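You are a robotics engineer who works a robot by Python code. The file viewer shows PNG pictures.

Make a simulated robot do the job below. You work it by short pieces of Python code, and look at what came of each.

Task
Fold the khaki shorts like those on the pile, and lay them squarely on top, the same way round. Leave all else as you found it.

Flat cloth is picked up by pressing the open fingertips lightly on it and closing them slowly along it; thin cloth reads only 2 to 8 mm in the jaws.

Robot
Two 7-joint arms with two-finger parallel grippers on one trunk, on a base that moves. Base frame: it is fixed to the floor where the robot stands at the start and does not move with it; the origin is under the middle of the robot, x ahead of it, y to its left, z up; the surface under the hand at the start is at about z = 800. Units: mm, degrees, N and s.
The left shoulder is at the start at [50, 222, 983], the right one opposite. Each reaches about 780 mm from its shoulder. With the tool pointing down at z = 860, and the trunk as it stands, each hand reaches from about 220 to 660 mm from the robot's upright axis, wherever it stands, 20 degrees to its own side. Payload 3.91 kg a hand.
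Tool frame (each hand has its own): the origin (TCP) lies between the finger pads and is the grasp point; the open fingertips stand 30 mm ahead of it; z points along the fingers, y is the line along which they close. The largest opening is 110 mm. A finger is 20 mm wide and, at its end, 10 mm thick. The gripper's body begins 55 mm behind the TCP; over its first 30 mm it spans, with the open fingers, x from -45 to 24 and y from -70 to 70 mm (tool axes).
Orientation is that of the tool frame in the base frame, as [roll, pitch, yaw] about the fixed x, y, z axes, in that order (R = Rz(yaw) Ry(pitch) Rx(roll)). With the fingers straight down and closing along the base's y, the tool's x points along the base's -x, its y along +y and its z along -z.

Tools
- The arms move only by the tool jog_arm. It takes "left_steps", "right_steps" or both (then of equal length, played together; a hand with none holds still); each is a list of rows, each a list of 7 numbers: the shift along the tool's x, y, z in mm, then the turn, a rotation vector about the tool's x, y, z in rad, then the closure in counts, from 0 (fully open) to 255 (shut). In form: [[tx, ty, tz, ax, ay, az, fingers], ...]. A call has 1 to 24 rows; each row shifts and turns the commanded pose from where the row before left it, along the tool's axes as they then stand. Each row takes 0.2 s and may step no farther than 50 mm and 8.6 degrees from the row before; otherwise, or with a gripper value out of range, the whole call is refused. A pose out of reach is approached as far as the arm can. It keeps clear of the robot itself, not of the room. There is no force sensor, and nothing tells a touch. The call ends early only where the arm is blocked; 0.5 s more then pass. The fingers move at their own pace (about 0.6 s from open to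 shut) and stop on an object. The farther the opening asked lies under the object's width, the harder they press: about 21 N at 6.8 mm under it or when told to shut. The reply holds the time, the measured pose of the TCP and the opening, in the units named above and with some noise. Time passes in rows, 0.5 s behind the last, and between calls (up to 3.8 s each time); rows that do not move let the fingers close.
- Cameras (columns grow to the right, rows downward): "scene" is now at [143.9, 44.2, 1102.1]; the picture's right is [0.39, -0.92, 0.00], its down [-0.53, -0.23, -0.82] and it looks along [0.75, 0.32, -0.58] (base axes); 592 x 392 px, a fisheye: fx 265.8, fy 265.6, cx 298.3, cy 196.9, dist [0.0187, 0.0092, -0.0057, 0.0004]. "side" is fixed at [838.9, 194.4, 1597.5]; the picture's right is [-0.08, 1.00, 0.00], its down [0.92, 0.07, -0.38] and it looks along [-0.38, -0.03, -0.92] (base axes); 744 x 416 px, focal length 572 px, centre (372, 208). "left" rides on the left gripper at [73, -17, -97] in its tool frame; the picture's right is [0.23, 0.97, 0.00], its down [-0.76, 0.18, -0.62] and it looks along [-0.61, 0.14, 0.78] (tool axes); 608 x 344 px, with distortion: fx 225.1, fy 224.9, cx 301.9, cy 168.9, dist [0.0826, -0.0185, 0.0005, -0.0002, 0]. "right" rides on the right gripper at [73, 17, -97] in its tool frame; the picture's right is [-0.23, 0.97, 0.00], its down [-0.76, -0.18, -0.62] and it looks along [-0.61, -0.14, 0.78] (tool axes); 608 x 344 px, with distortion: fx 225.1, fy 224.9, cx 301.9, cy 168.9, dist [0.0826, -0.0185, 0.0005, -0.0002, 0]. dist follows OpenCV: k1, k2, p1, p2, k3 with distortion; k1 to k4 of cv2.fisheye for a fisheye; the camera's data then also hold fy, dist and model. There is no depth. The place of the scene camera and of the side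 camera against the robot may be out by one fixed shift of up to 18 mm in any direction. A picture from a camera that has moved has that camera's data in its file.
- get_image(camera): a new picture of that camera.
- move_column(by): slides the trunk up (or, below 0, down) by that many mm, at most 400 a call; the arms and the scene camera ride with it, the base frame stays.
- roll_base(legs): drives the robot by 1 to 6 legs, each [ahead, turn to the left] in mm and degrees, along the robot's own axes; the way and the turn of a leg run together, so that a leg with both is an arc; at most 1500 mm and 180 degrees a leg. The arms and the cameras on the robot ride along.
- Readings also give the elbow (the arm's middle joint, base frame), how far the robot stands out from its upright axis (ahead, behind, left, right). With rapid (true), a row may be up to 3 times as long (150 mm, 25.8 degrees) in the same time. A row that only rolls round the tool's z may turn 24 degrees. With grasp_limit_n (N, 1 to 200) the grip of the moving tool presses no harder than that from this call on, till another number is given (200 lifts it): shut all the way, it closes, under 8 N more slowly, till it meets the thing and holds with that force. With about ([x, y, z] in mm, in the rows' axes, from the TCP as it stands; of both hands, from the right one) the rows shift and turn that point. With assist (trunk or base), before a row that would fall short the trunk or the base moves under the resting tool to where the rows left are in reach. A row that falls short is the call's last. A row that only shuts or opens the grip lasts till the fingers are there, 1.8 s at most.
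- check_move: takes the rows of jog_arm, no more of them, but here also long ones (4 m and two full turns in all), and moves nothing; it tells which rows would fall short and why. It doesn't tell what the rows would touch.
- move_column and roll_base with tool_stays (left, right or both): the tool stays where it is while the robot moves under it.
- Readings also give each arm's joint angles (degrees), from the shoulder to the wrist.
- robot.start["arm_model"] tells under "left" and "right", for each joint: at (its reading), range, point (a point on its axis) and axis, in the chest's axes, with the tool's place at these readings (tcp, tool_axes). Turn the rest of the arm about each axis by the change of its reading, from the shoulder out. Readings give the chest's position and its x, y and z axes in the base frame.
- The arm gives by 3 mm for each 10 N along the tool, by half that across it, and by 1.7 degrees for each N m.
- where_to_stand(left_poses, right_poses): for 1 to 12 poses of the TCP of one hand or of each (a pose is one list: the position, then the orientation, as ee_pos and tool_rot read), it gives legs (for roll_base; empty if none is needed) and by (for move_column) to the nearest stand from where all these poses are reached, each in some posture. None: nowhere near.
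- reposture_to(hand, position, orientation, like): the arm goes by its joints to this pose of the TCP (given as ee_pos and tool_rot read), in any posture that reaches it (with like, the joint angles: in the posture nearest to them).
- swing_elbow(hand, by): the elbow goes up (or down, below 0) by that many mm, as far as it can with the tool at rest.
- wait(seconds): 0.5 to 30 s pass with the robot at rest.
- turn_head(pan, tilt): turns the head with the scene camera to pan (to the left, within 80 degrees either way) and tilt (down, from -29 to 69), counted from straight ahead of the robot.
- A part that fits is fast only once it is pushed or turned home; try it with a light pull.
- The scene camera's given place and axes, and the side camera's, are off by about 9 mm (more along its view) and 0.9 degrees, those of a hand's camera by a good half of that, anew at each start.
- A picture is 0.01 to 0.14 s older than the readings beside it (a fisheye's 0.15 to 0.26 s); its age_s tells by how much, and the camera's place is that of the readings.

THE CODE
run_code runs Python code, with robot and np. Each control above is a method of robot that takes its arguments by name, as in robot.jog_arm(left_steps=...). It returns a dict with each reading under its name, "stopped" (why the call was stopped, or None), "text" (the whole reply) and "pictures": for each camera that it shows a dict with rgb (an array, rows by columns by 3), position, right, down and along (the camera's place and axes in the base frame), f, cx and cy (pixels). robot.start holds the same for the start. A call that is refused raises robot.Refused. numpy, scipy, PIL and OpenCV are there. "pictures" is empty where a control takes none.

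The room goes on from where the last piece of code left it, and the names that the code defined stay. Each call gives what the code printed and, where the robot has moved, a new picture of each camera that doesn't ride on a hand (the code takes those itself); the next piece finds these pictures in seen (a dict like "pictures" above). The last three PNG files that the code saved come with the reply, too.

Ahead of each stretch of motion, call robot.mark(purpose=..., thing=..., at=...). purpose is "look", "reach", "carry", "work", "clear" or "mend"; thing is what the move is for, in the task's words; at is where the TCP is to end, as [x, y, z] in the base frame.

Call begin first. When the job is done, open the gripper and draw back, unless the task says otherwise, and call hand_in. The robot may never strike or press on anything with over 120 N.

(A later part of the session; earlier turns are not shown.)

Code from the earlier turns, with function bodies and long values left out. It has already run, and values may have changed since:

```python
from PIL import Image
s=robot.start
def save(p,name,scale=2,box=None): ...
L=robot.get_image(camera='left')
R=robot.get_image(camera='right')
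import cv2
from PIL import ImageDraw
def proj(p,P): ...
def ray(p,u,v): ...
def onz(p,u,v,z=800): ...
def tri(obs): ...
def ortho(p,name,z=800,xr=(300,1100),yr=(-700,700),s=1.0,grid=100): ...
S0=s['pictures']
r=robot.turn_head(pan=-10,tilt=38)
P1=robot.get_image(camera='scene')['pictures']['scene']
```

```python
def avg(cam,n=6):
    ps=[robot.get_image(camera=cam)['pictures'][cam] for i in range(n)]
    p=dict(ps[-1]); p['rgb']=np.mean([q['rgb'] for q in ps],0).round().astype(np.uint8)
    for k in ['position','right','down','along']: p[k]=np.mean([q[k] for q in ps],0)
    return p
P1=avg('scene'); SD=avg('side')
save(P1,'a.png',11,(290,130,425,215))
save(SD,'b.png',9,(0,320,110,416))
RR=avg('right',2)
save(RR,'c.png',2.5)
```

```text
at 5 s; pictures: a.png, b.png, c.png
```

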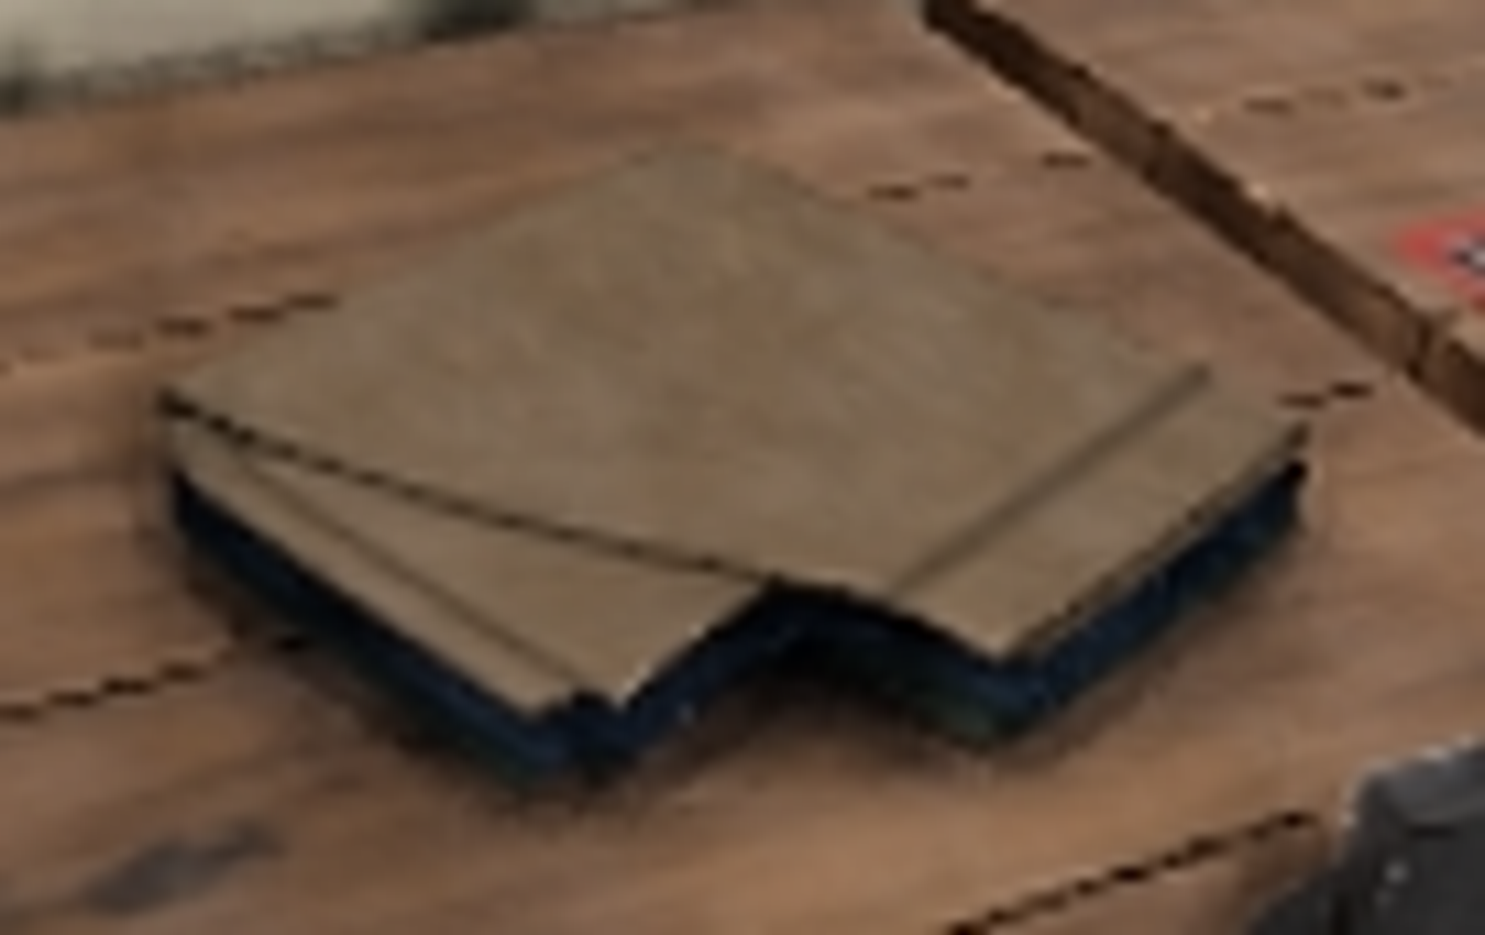

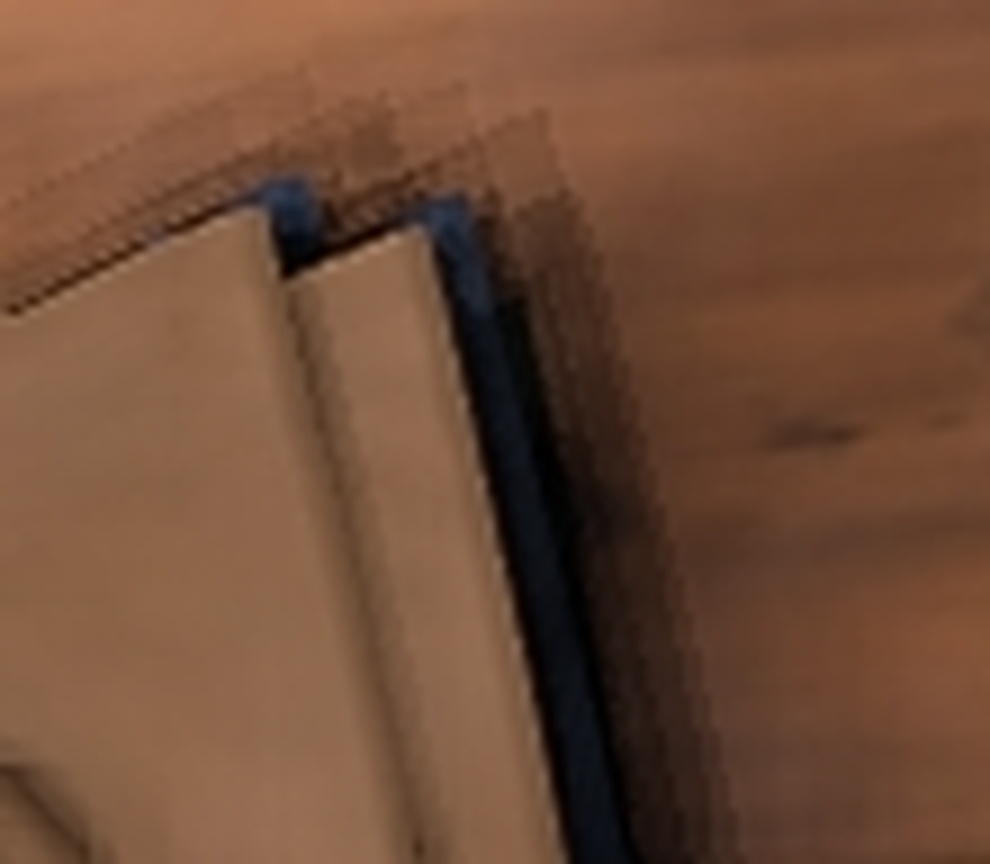

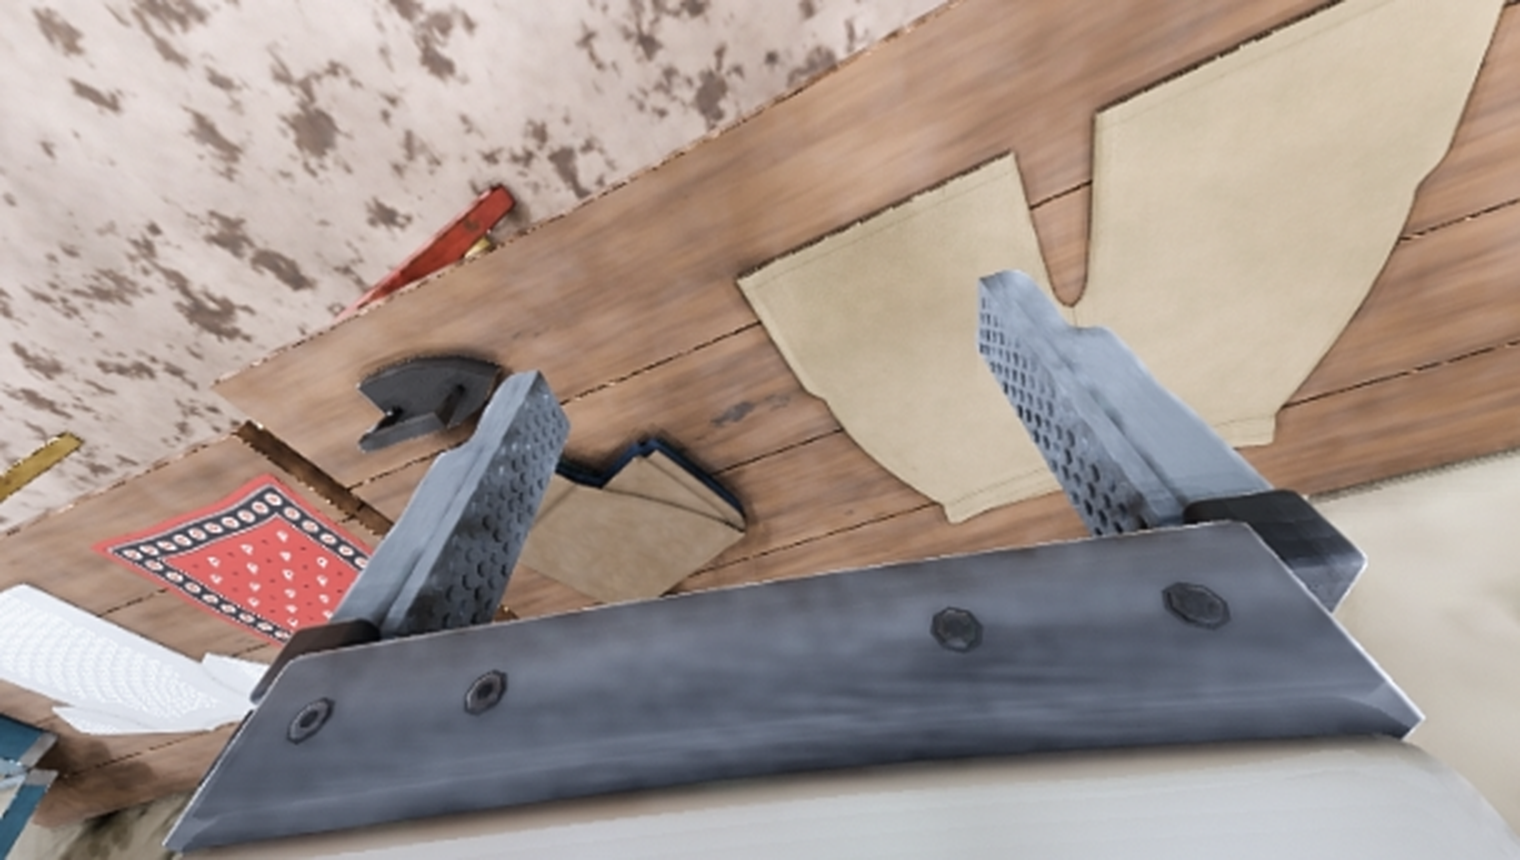

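```python
np.set_printoptions(precision=1,suppress=True,linewidth=160)
def c2(u,v,sc,o=(0,0)): return (u/sc+o[0]-0.5, v/sc+o[1]-0.5)
sc=lambda u,v:(P1,)+c2(u,v,11,(290,130))
sd=lambda u,v:(SD,)+c2(u,v,9,(0,320))
s0=lambda u,v:(S0['scene'],)+c2(u,v,3)
rr=lambda u,v:(RR,)+c2(u,v,2.5)
print('legA',tri([sc(535,713),sd(425,225),s0(1527,532)]))
print('legB',tri([sc(617,708),sd(262,205),s0(1541,534),rr(643,457)]))
print('notch',tri([sc(772,582),s0(1590,525),rr(603,487)]))
print('far left',tri([sc(160,392),s0(1409,422),rr(745,530)]))
print('waist L',tri([sc(1000,657),s0(1648,566)]))
print('waist R',tri([sc(1310,422),s0(1738,551)]))
for z in (830,840):
  print(z)
  for n,q in dict(legA=(535,713),legB=(617,708),notch=(772,582),FL=(160,392),FR=(690,140),WL=(1000,657),WR=(1310,422),bandL=(885,598),bandR=(1210,370)).items():
    print(n,onz(*sc(*q),z=z))
p1=lambda u,v:(P1,)+c2(u,v,3)
for n,(a,b,c) in dict(hemRo=((902,765),(738,282),(195,228)),hemRi=((578,857),(1013,153),(385,207)),hemLi=((499,876),(1097,113),(430,202)),crotch=((529,709),(1072,305),(427,329))).items():
    print(n,tri([p1(*a),rr(*b),(SD,)+c]))
print('wR',tri([p1(676,510),rr(950,522),s0(1137,366)]))
print('wL',tri([p1(385,574),rr(1273,443),s0(806,336)]))
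ortho(P1,'a.png',z=838,xr=(700,1200),yr=(-650,-100),s=2,grid=50)
ortho(RR,'b.png',z=838,xr=(700,1200),yr=(-650,-100),s=2,grid=50)
ortho(RR,'c.png',z=805,xr=(400,1100),yr=(-200,700),s=1.5,grid=100)
```

```text
legA (array([ 752.4, -244.1,  845.8]), [np.float64(5.150129691034396), np.float64(8.175453668653287), np.float64(3.697022174312347)])
legB (array([ 753. , -263.8,  847.6]), [np.float64(7.66460711164815), np.float64(5.20944462090466), np.float64(2.1397134927875685), np.float64(2.4082690406301928)])
notch (array([ 793.2, -329.4,  852.6]), [np.float64(4.602267934881834), np.float64(4.221185850961046), np.float64(3.071902073920417)])
far left (array([ 910.4, -168.1,  860.3]), [np.float64(6.97472048454306), np.float64(6.472120616672264), np.float64(4.506818918546749)])
waist L (array([ 777.2, -398. ,  835.6]), [np.float64(5.608819583638379), np.float64(5.608819583638295)])
waist R (array([ 875.8, -565.3,  842.6]), [np.float64(2.9598071057188773), np.float64(2.9598071057190602)])
830
legA [ 777.4 -256.9  830. ]
legB [ 775.6 -281.2  830. ]
notch [ 828.7 -349.4  830. ]
FL [ 968.9 -184.3  830. ]
FR [1125.9 -428.6  830. ]
WL [ 779.8 -406.   830. ]
WR [ 891.7 -580.9  830. ]
bandL [ 814.8 -382.   830. ]
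bandR [ 929.6 -559.8  830. ]
840
legA [ 765.  -252.2  840. ]
legB [ 763.2 -276.   840. ]
notch [ 815.3 -342.9  840. ]
FL [ 952.7 -181.   840. ]
FR [1106.6 -420.5  840. ]
WL [ 767.3 -398.4  840. ]
WR [ 877.  -569.8  840. ]
bandL [ 801.6 -374.9  840. ]
bandR [ 914.2 -549.1  840. ]
hemRo (array([569.8, -92.9, 815.6]), [np.float64(5.047418112332736), np.float64(2.3838165260386734), np.float64(7.360849921489226)])
hemRi (array([514.3, 180.6, 808.2]), [np.float64(5.99670121064955), np.float64(3.418184441512088), np.float64(8.519359444838672)])
hemLi (array([500.6, 248.2, 807. ]), [np.float64(5.660351824086508), np.float64(3.696671622156648), np.float64(7.738099370181756)])
crotch (array([689.7, 250.8, 806.7]), [np.float64(7.34264735265476), np.float64(4.460773505445978), np.float64(8.082446119766278)])
wR (array([989.2, 112.6, 829.9]), [np.float64(6.562064287527606), np.float64(3.47291060097436), np.float64(8.443771202308406)])
wL (array([916. , 478.7, 835.5]), [np.float64(5.905450645305341), np.float64(1.7669101286831634), np.float64(5.342217844773267)])
at 5 s; pictures: a.png, b.png, c.png
```

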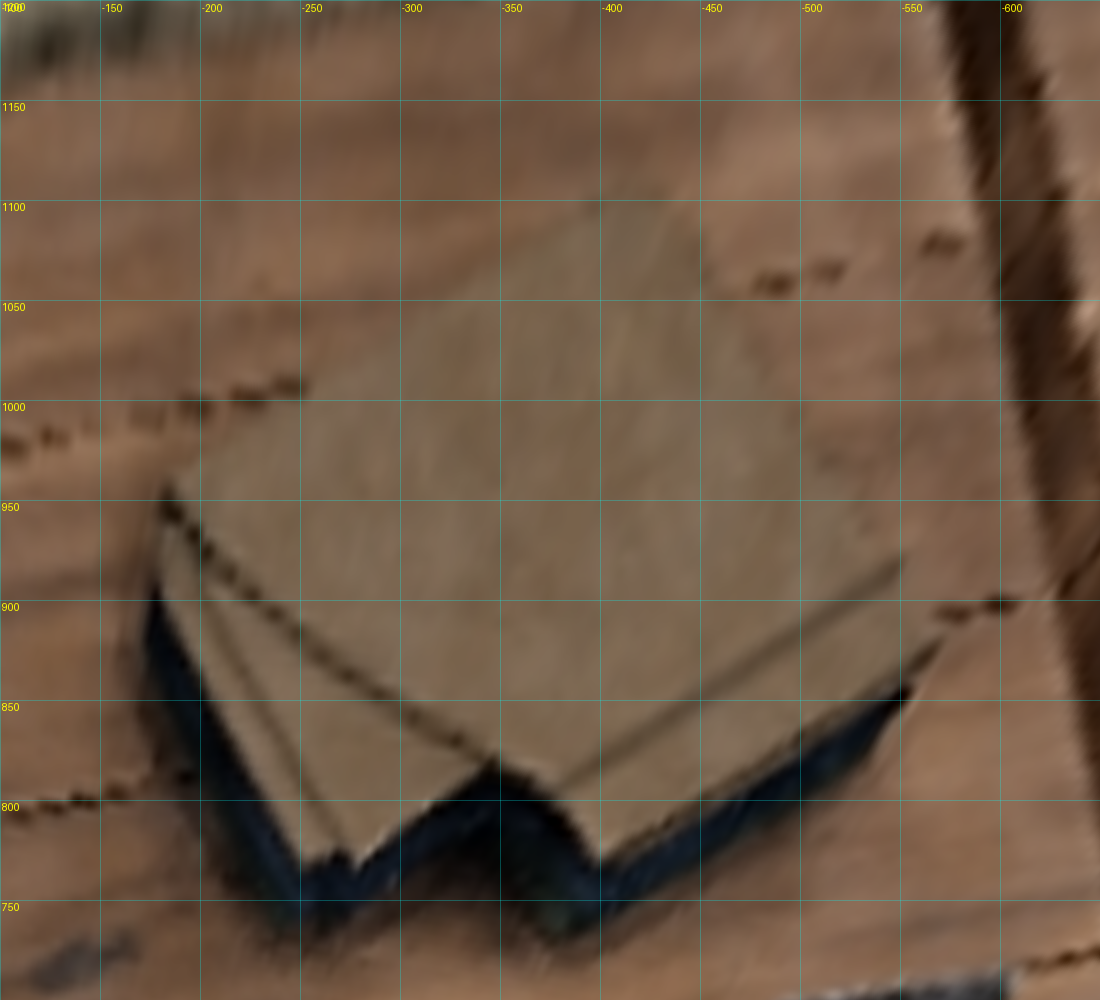

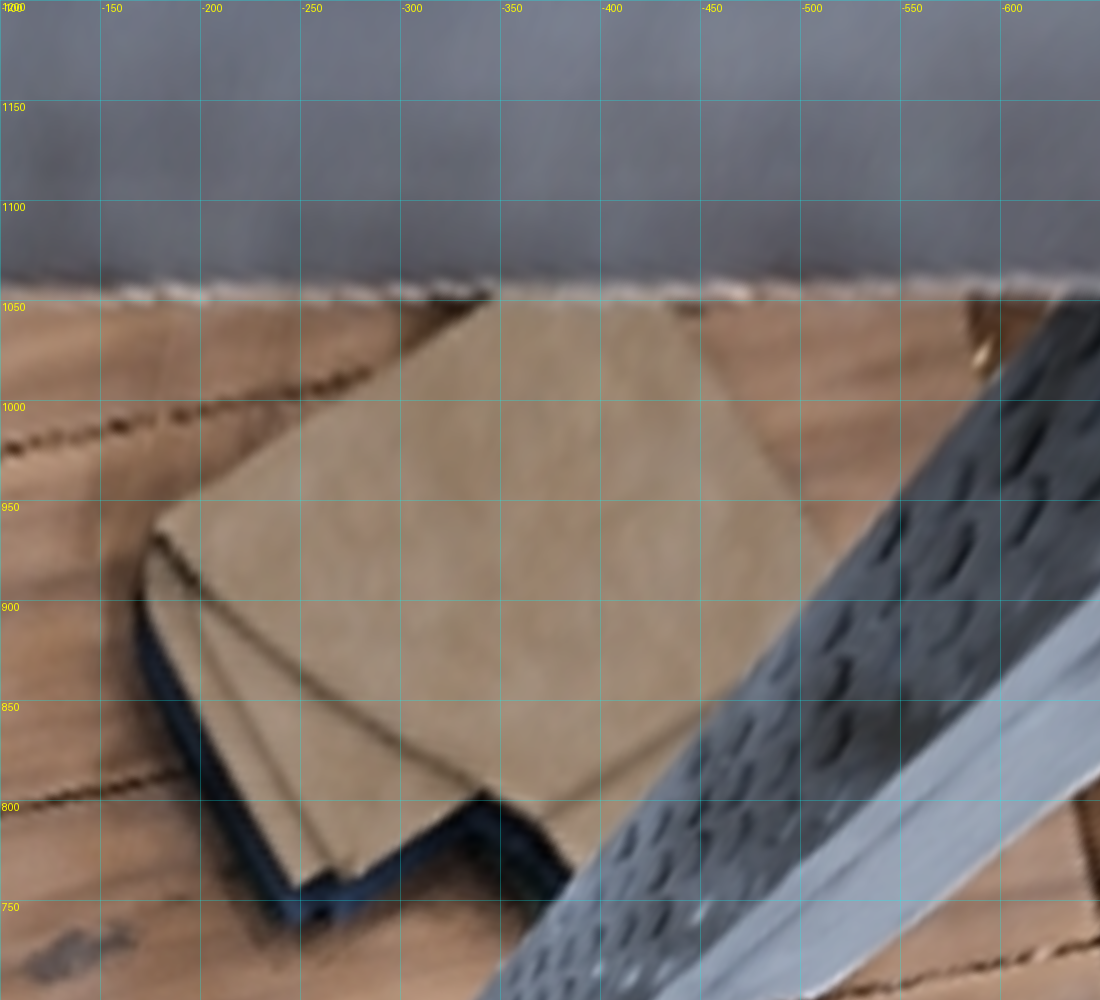

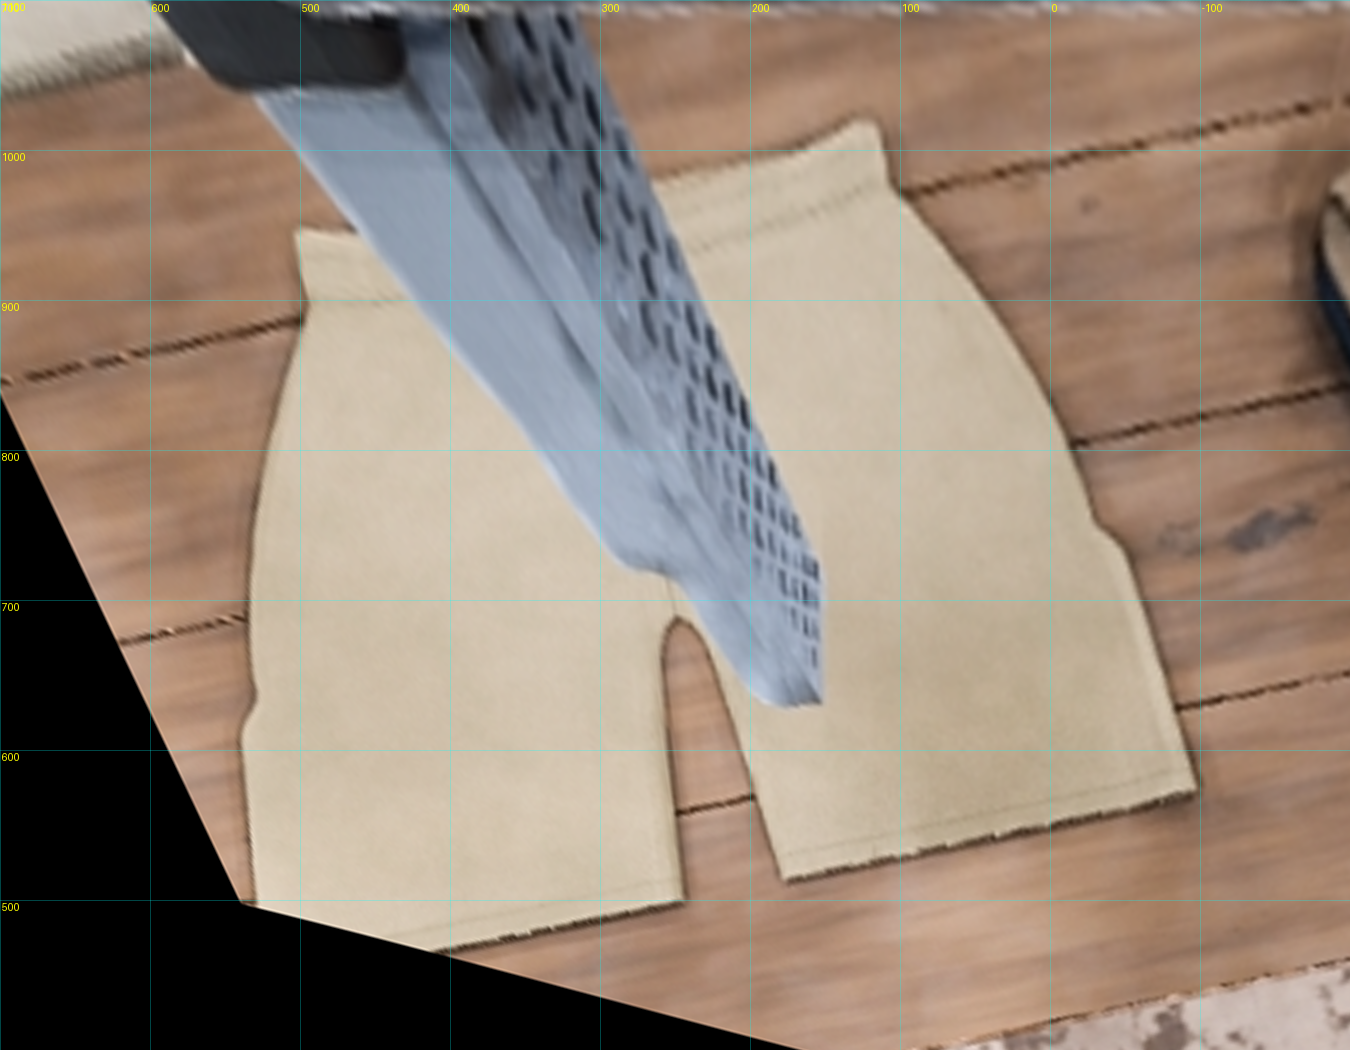

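```python
import time
from scipy.spatial.transform import Rotation as Rot
from scipy.optimize import least_squares
LL=avg('left',2)
ST1=r
save(LL,'a.png',2.5)
save(S0['side'],'b.png',2.4)
AM=s['arm_model']
def fk(h,q,full=False):
    m=AM[h]; R=np.eye(3); t=np.zeros(3); pts=[];axs=[]
    for i in range(7):
        a=np.array(m['axis'][i]); a=a/np.linalg.norm(a); p=np.array(m['point'][i])
        pts.append(R@p+t); axs.append(R@a)
        th=np.radians(q[i]-m['at'][i]); K=np.array([[0,-a[2],a[1]],[a[2],0,-a[0]],[-a[1],a[0],0]])
        Ri=np.eye(3)+np.sin(th)*K+(1-np.cos(th))*K@K
        t=R@(p-Ri@p)+t; R=R@Ri
    P=R@np.array(m['tcp'])+t; Q=R@np.array(m['tool_axes']).T
    return (P,Q,np.array(pts),np.array(axs)) if full else (P,Q)
for h in ('left','right'):
    P,Q,pts,axs=fk(h,[0,0,0,2,0,0,0],True); print(h,P,pts,np.round(axs,2),sep='\n')
print([m for m in dir(robot) if not m.startswith('_')])
```

```text
left
[  66.6  222.2 -776.2]
[[  50.   157.8    0. ]
 [  50.   222.2    0. ]
 [  50.   222.1  -89.3]
 [  70.   222.2 -297.7]
 [  53.2  222.2 -390.5]
 [  60.1  222.1 -586.3]
 [  62.   222.1 -641.2]]
[[ 0. -1.  0.]
 [ 1.  0. -0.]
 [ 0. -0.  1.]
 [-0. -1. -0.]
 [-0.  0.  1.]
 [-0. -1.  0.]
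 [-0.  0.  1.]]
right
[  66.8 -222.2 -776. ]
[[  50.  -157.8    0. ]
 [  50.  -222.2    0. ]
 [  50.  -222.2  -89.3]
 [  70.1 -222.2 -297.6]
 [  53.3 -222.2 -390.4]
 [  60.1 -222.2 -586.1]
 [  62.1 -222.2 -641.1]]
[[ 0. -1.  0.]
 [-1.  0.  0.]
 [-0. -0. -1.]
 [-0. -1.  0.]
 [ 0. -0. -1.]
 [-0. -1.  0.]
 [ 0. -0. -1.]]
['Refused', 'start']
at 5 s; pictures: a.png, b.png
```

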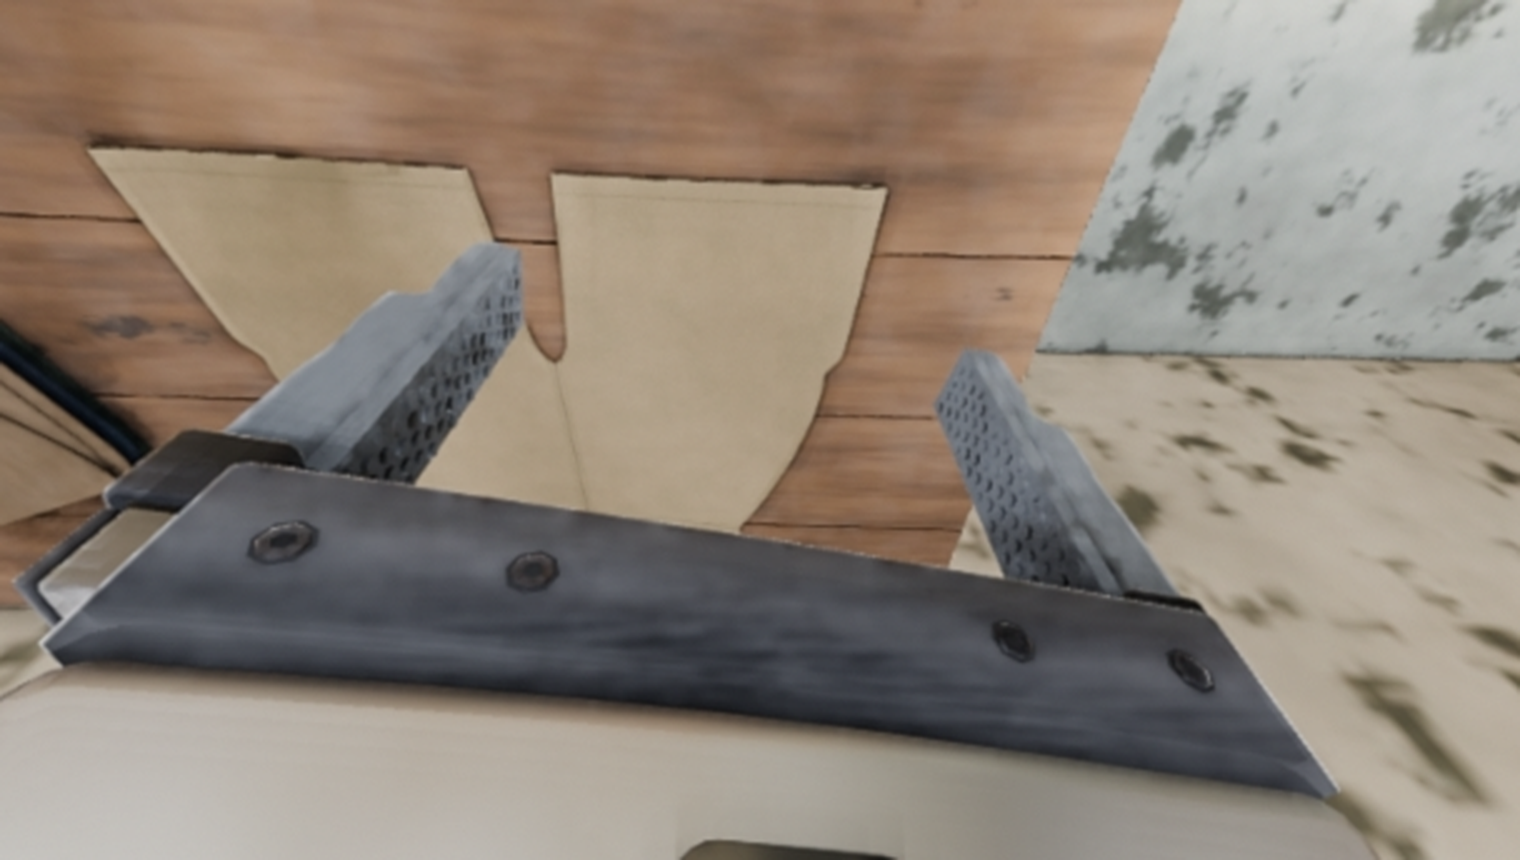

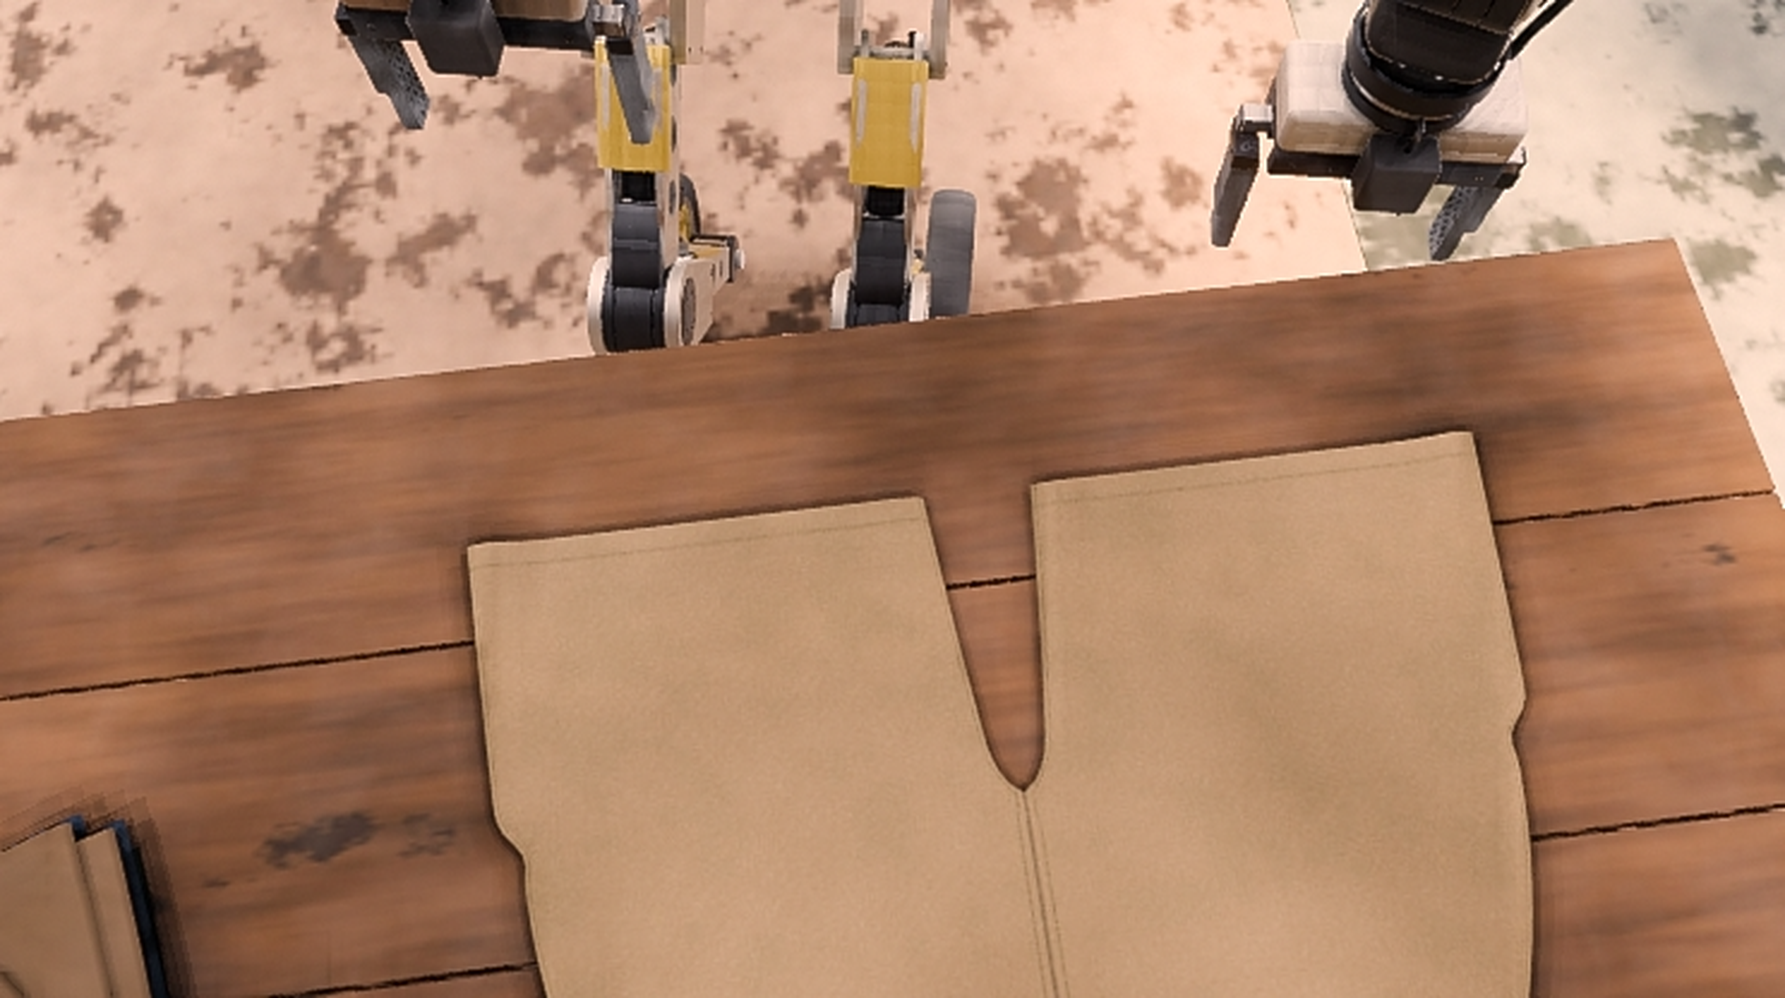

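```python
def corr(p,c):
    q=dict(p); A=np.array([p['right'],p['down'],p['along']],float).T
    U,_,Vt=np.linalg.svd(A); A=U@Vt
    B=A@Rot.from_rotvec(np.radians(c[3:])).as_matrix()
    q['position']=np.array(p['position'])+A@np.array(c[:3]); q['right'],q['down'],q['along']=B.T
    return q
OBS=[]
def add(cam,p,scale,d,o=(0,0),w=1.0):
    for n,(u,v) in d.items(): OBS.append((cam,p,n,np.array(c2(u,v,scale,o)),w))
add('scene',S0['scene'],3,dict(hemRo=(1358,652),hemRi=(921,603),hemLi=(815,594),hemLo=(470,546),crotch=(920,468),wR=(1137,366),wL=(806,336),tFL=(228,628),tBL=(640,314),spot=(1400,538),knot=(427,486),
   l0p=(415,428),l0m=(547,450),r0p=(1241,425),r0m=(1578,509),legA=(1527,532),notch=(1590,525),FL=(1409,422),WL=(1648,566),WR=(1738,551)))
add('scene',P1,3,dict(hemRo=(902,763),hemRi=(578,855),hemLi=(499,874),hemLo=(222,928),crotch=(529,709),wR=(676,510),wL=(385,574),tBL=(228,574),spot=(920,629),knot=(146,866),r1p=(626,359),r1m=(987,327)))
add('scene',P1,11,dict(legA=(535,713),legB=(617,708),notch=(772,582),FL=(160,392),WL=(1000,657),WR=(1310,422)),(290,130))
add('side',S0['side'],2.4,dict(hemRo=(468,547),hemRi=(923,497),hemLi=(1032,485),hemLo=(1472,432),crotch=(1024,790),tFL=(1673,239),spot=(325,838),knot=(1718,552),r0m=(415,126),r0p=(643,140),l0m=(1221,244),l0p=(1440,258)))
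add('side',SD,9,dict(legA=(425,225),legB=(262,205)),(0,320))
add('left',LL,2.5,dict(hemRo=(88,148),hemRi=(467,169),hemLi=(552,174),hemLo=(887,187),crotch=(557,362),spot=(122,325),knot=(1004,293)))
add('right',RR,2.5,dict(hemRo=(738,282),hemRi=(1013,153),hemLi=(1097,113),crotch=(1072,305),wR=(950,522),wL=(1273,443),spot=(735,411),notch=(603,487),FL=(745,530)))
add('left',S0['left'],2,dict(hemRi=(220,241),hemLo=(773,264),knot=(908,372)))
add('right',S0['right'],2,dict(hemRo=(585,335),hemRi=(926,206),hemLi=(1040,162),spot=(583,455),wL=(1177,495)))
KN=dict(l0p=[398.5,460,940],l0m=[398.5,340,940],r0p=[401.7,24.3,1005],r0m=[401.7,-95.7,1005],r1p=[401.5,23.8,1244.5],r1m=[401.5,-96.2,1244.5])
cams=['scene','side','left','right']
def bundle(OBS,KN,flat=('tFL','tBL','spot','knot'),z0=None):
    names=sorted({o[2] for o in OBS}-set(KN))
    X0=[]
    for n in names:
        ob=[(o[1],*o[3]) for o in OBS if o[2]==n]
        X0.append(tri(ob)[0] if len(ob)>1 else onz(*ob[0]))
    x0=np.r_[np.zeros(24),800,np.ravel(X0)]
    def res(x,det=False):
        C=dict(zip(cams,x[:24].reshape(4,6))); X=dict(zip(names,x[25:].reshape(-1,3))); X.update({k:np.array(v,float) for k,v in KN.items()})
        out=[]
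        for cam,p,n,uv,w in OBS:
            e=proj(corr(p,C[cam]),X[n])-uv
            if det and np.linalg.norm(e)>1.5: print(cam,n,e)
            out+=list(e*w/(1.5 if n in KN else 0.7))
        for c in cams:
            k=1.7 if c in('scene','side') else 0.55
            out+=list(C[c][:3]/(6*k))+list(C[c][3:]/(0.6*min(k,1)))
        for n in flat: out.append((X[n][2]-x[24])/1.0)
        if z0: out.append((x[24]-z0)/0.5)
        return np.array(out)
    so=least_squares(res,x0,loss='soft_l1'); x=so.x; res(x,True)
    return dict(zip(cams,x[:24].reshape(4,6))),x[24],dict(zip(names,x[25:].reshape(-1,3)))
CAL,ZT,PT=bundle(OBS,KN)
np.set_printoptions(precision=2)
print(CAL,ZT); 
for k,v in PT.items(): print(k,v)
```

```text
scene l0p [ 3.8 -0.3]
scene l0m [3.6 0.2]
scene r0m [-4.3 -1.7]
scene legA [-1.9 -0.2]
scene r1m [-3.2 -0.1]
scene WL [-2.1 -0.4]
{'scene': array([ 6.4 , -0.74, -4.49, -0.77, -0.61,  0.39]), 'side': array([-1.95, -4.05,  0.48, -0.25, -0.22, -0.04]), 'left': array([ 3.15,  1.18, -5.49, -0.36, -0.09, -0.25]), 'right': array([ 1.45, -4.79, -5.91, -0.22,  0.02,  0.19])} 803.7482011527966
FL [ 925.79 -171.66  842.07]
WL [ 758.7  -385.93  834.15]
WR [ 859.64 -554.4   836.05]
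crotch [686.85 253.11 804.89]
hemLi [497.15 249.25 806.23]
hemLo [441.3  523.99 811.76]
hemRi [510.88 182.12 807.43]
hemRo [567.2  -92.86 810.51]
knot [508.81 671.46 804.52]
legA [ 752.09 -247.27  834.93]
legB [ 751.33 -270.97  835.79]
notch [ 799.88 -334.92  837.87]
spot [ 744.52 -142.97  803.78]
tBL [1021.37  827.87  803.64]
tFL [280.49 675.11 803.11]
wL [929.98 495.33 823.24]
wR [1011.19  118.71  809.71]
at 5 s; pictures: none, as the robot has not moved
```

```python
TH=np.radians(11.5); EU=np.array([np.cos(TH),np.sin(TH),0]); EV=np.array([-np.sin(TH),np.cos(TH),0]); EZ=np.array([0,0,1.]); U0=409.4
def T2B(u,v,z=0): return (u+U0)*EU+v*EV+z*EZ
def B2T(P): P=np.array(P,float); P=np.r_[P,0][:3] if len(P)==2 else P; return np.array([P@EU-U0,P@EV,P[2]])
for k,v in PT.items(): print(k,B2T(v))
def Rz(a): return Rot.from_euler('z',a,degrees=True).as_matrix()
def Ry(a): return Rot.from_euler('y',a,degrees=True).as_matrix()
def Rx(a): return Rot.from_euler('x',a,degrees=True).as_matrix()
RD=np.diag([-1.,1,-1]); RT=Rz(11.5)
def ori(yaw=0,fwd=0,side=0):
    # table frame: yaw about the fingers; fwd: fingers lean to +u; side: fingers lean to +v
    return RT@Rx(side)@Ry(-fwd)@Rz(yaw)@RD
def rpy(R): return Rot.from_matrix(R).as_euler('xyz',degrees=True)
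def pose6(P,R): return [float(a) for a in list(P)+list(rpy(R))]
def stand_of(legs,b=(4,-2.5,0)):
    x,y,h=b
    for a,t in legs:
        if abs(t)<1e-6: x+=a*np.cos(np.radians(h)); y+=a*np.sin(np.radians(h))
        else:
            rr_=a/np.radians(t); x+=rr_*(np.sin(np.radians(h+t))-np.sin(np.radians(h))); y+=-rr_*(np.cos(np.radians(h+t))-np.cos(np.radians(h))); h+=t
    return x,y,h
for u in (300,400,500,600,700):
    w=robot.where_to_stand(right_poses=[pose6(T2B(u,-70,833),ori())])
    print(u,w if not isinstance(w,dict) else w['text'])
    try:
        b=stand_of(w['legs']); print('   ->',B2T(b[:2]),b[2]-11.5)
    except Exception as e: print(e)
```

```text
FL [ 463.58 -352.79  842.07]
WL [ 257.13 -529.44  834.15]
WR [ 322.45 -714.65  836.05]
crotch [314.12 111.09 804.89]
hemLi [127.46 145.13 806.23]
hemLo [127.51 425.49 811.76]
hemRi [127.54  76.61 807.43]
hemRo [ 127.9  -204.08  810.51]
knot [223.07 556.54 804.52]
legA [ 278.3  -392.25  834.93]
legB [ 272.82 -415.32  835.79]
notch [ 307.65 -487.67  837.87]
spot [ 291.66 -288.54  803.78]
tBL [756.52 607.62 803.64]
tFL [  0.05 605.63 803.11]
wL [600.67 299.98 823.24]
wR [605.16 -85.27 809.71]
300 legs: [[0.0, 33.7], [270.4, 0.0], [0.0, -33.7]]
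by: -100.0
   -> [-155.62   98.92    0.  ] -11.5
400 legs: [[0.0, 33.7], [270.4, 0.0], [0.0, -3.7]]
by: -100.0
   -> [-155.62   98.92    0.  ] 18.500000000000004
500 legs: [[225.0, 0.0], [0.0, 90.0]]
by: -100.0
   -> [-185.5   -48.11    0.  ] 78.5
600 legs: None
by: None
'NoneType' object is not iterable
700 legs: None
by: None
'NoneType' object is not iterable
at 5 s; pictures: scene, side
```

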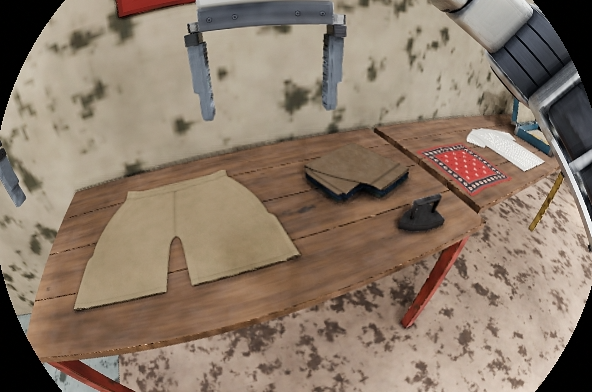

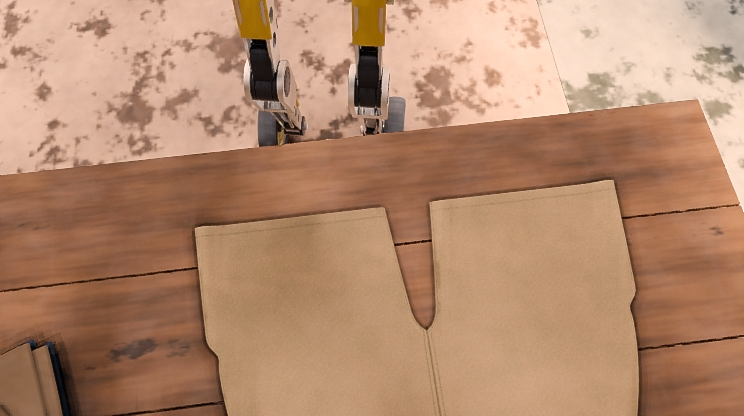

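```python
t0=time.time()
for v in (-700,-500,-300,100,300):
  for u,f in ((440,0),(520,30),(600,50)):
    w=robot.where_to_stand(right_poses=[pose6(T2B(u,v-150,833),ori(0,f))],left_poses=[pose6(T2B(u,v+150,833),ori(0,f))])
    if w['legs'] is None: print(v,u,f,None); continue
    b=stand_of(w['legs']); print(v,u,f,'->',B2T(b[:2])[:2],round(b[2]-11.5,1),w['by'])
print(time.time()-t0)
```

```text
-700 440 0 None
-700 520 30 None
-700 600 50 None
-500 440 0 -> [-113.29 -445.46] 3.5 -300.0
-500 520 30 -> [-113.29 -445.46] 3.5 -300.0
-500 600 50 -> [-113.29 -445.46] 3.5 -300.0
-300 440 0 -> [-113.29 -445.46] 3.5 -300.0
-300 520 30 -> [-113.29 -445.46] 3.5 -300.0
-300 600 50 -> [-113.29 -445.46] 3.5 -300.0
100 440 0 -> [-112.    -63.06] 3.5 -300.0
100 520 30 -> [-112.    -63.06] 3.5 -300.0
100 600 50 -> [-112.    -63.06] 3.5 -300.0
300 440 0 -> [-125.55  245.73] 3.5 -200.0
300 520 30 -> [-125.55  245.73] 3.5 -200.0
300 600 50 -> [-125.55  245.73] 3.5 -300.0
5.058333396911621
at 5 s; pictures: scene, side
```

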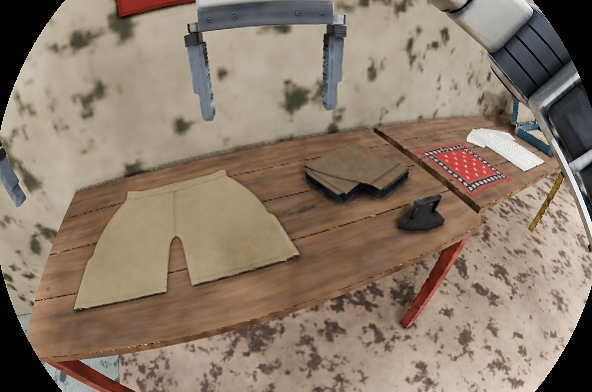

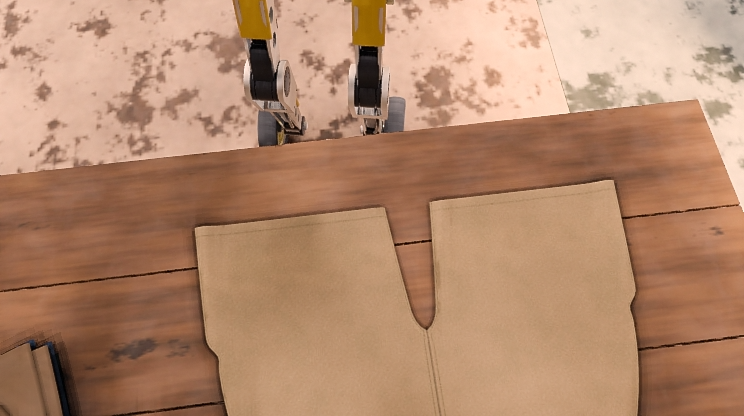

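```python
def Rm(rot): return Rot.from_euler('xyz',rot,degrees=True).as_matrix()
def lean(f,az,roll=0):
    # fingers lean by f toward table azimuth az; closing axis level; roll=0: camera under/behind, 180: camera on the far/upper side
    return RT@Rz(az)@Ry(-f)@RD@Rz(roll)
def Ru(a): return Rot.from_rotvec(np.radians(a)*EU).as_matrix()
def Rv(a): return Rot.from_rotvec(np.radians(a)*EV).as_matrix()
def chest(st):  # st=(u,v,heading in table frame,z)
    return T2B(st[0],st[1],st[3]),Rz(st[2]+11.5)
def ik(h,P,R,q0,it=60,w=0.0):
    rg=np.array(AM[h]['range']); q=np.array(q0,float)
    for i in range(it):
        p,Q,pts,axs=fk(h,q,True)
        e=np.r_[P-p,200*Rot.from_matrix(R@Q.T).as_rotvec()]
        if np.linalg.norm(e)<0.5: break
        J=np.r_[np.cross(axs,p-pts).T,200*axs.T]
        free=np.ones(7)
        for k in range(2):
            Jf=J*free; dq=np.degrees(Jf.T@np.linalg.solve(Jf@Jf.T+100*np.eye(6),e))
            bad=((q<=rg[:,0]+2.01)&(dq<0))|((q>=rg[:,1]-2.01)&(dq>0))
            if not bad.any(): break
            free[bad]=0
        dq*=min(1,20/max(1e-9,abs(dq).max())); q=np.clip(q+dq,rg[:,0]+2,rg[:,1]-2)
    return q,np.linalg.norm(e)
rng=np.random.default_rng(0)
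def allik(h,P,R,st,n=30):
    c,C=chest(st); Pl=C.T@(P-c); Rl=C.T@R; rg=np.array(AM[h]['range']); out=[]
    for i in range(n):
        q,e=ik(h,Pl,Rl,rng.uniform(rg[:,0],rg[:,1]))
        if e<1: out.append((min((q-rg[:,0]).min(),(rg[:,1]-q).min()),q,fk(h,q,True)[2][3]))
    out.sort(key=lambda a:-a[0]); return out
print(fk('left',[0,0,0,90,0,0,0])); print(fk('right',[0,0,0,90,0,0,0]))
np.set_printoptions(precision=0)
st1=(-150,215,-45,1010); st2=(-150,215,3,1010)
def tip(u,v,z,R): return T2B(u,v,z)-30*R[:,2]
for name,h,(u,v,z),R,st in [
 ('waist0','left',(570,-55,806),lean(27,-38),st1),('waist0 r','left',(570,-55,806),lean(27,-38,180),st1),
 ('waist1','left',(570,290,835),Ru(-35)@lean(27,-38),st1),('waist1 r','left',(570,290,835),Ru(-35)@lean(27,-38,180),st1),
 ('hem0','right',(180,-185,806),lean(25,90),st1),('hem0 r','right',(180,-185,806),lean(25,90,180),st1),
 ('hemM','right',(290,170,1110),lean(45,90),st1),('hemM r','right',(290,170,1110),lean(45,90,180),st1),
 ('hem1','right',(180,410,825),lean(-30,90),st2),('hem1 r','right',(180,410,825),lean(-30,90,180),st2),
 ]:
    o=allik(h,tip(u,v,z,R),R,st); print(name,len(o))
    for a in o[:3]: print('    ',round(a[0]),a[1],a[2])
```

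```text
(array([ 548.06,  222.18, -317.7 ]), array([[-0.,  0.,  1.],
       [ 0.,  1., -0.],
       [-1.,  0., -0.]]))
(array([ 547.99, -222.17, -317.63]), array([[ 0., -0.,  1.],
       [ 0.,  1.,  0.],
       [-1.,  0.,  0.]]))
waist0 13
     31 [ 67.  12.  -8.  45.  11. -84.   3.] [326. 284. -94.]
     17 [ 103.   26. -130.   45.  114.  -51.   22.] [320. 339.  51.]
     15 [ 103.   -8.  130.   45. -116.  -50.  -25.] [342. 194.  55.]
waist0 r 19
     43 [  89.   31.  -89.   45. -101.   64.   23.] [316. 357.  -5.]
     43 [ 92.  30. -98.  45. -94.  61.  24.] [317. 356.   8.]
     43 [  80.   29.  -65.   45. -120.   72.   20.] [317. 350. -39.]
waist1 21
     49 [-17.  66.  38.  83. 101. -63. -13.] [  32.  498. -112.]
     49 [-17.  66.  38.  83. 102. -63. -13.] [  32.  498. -111.]
     39 [ -1.  55.  39.  83.  86. -76. -12.] [  62.  474. -159.]
waist1 r 22
     47 [ 77. 100. -89.  83. -37.  40. -31.] [ 21. 519.   7.]
     46 [ 43. 101. -63.  83. -24.  37. -39.] [ 29. 518.  35.]
     45 [ 36. 102. -58.  83. -20.  36. -42.] [ 32. 517.  42.]
hem0 8
     31 [ 100.   12. -114.   53.  -44.   84.   78.] [ 342. -268.   42.]
     27 [  94.   14. -101.   53.  -56.   88.   81.] [ 343. -275.   18.]
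     23 [ 90.  14. -91.  53. 115. -92. -97.] [ 343. -277.   -1.]
hem0 r 11
     28 [  96.   14. -104.   53.  127.  -87.   80.] [ 343. -274.   24.]
     24 [ 92.  14. -95.  53. 119. -91.  83.] [ 343. -277.    7.]
     23 [ 90.  15. -90.  53. 115. -92.  84.] [ 343. -278.   -2.]
hemM 0
hemM r 0
hem1 0
hem1 r 0
at 5 s; pictures: none, as the robot has not moved
```

```python
np.set_printoptions(precision=1)
robot.mark(purpose="reach",thing="khaki shorts",at=[float(a) for a in T2B(180,-185,1100)])
r=robot.move_column(by=-130)
r=robot.roll_base(legs=[[0,52],[240,0]])
print(r['text']); print(r['stopped'])
b=r['robot x, y, heading']; print(B2T(b[:2]))
SD2=avg('side',2); save(SD2,'a.png',2.4)
```

```text
time: 10.9
left_ee_pos: [73.5, 750.2, 1079.0]
left_tool_rot: [-180.0, -0.2, -127.6]
left_grip_width: 110.1
left_joint angles: [-20.6, 120.2, 31.4, 93.6, 118.7, -95.3, 18.6]
left_elbow: [-157.1, 575.1, 1235.2]
right_ee_pos: [421.4, 486.8, 1144.2]
right_tool_rot: [-179.9, -0.2, -127.8]
right_grip_width: 110.0
right_joint angles: [111.8, 15.0, -71.7, 82.5, -70.2, 115.2, -104.5]
right_elbow: [560.4, 269.5, 1205.8]
trunk travel left (down, up): [-334.0, 148.0]
robot x, y, heading: [148.3, 186.9, 52.4]
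stands out: [449.0, 293.0, 543.0, 348.0]
chest position: [146.1, 191.2, 1091.3]
chest axes: [[0.6115, 0.7912, -0.0018], [-0.7912, 0.6115, -0.0001], [0.001, 0.0014, 1.0]]
head pan, tilt: [-9.9, 38.1]
None
[-226.8  153.6    0. ]
at 11 s; pictures: scene, side, a.png
```

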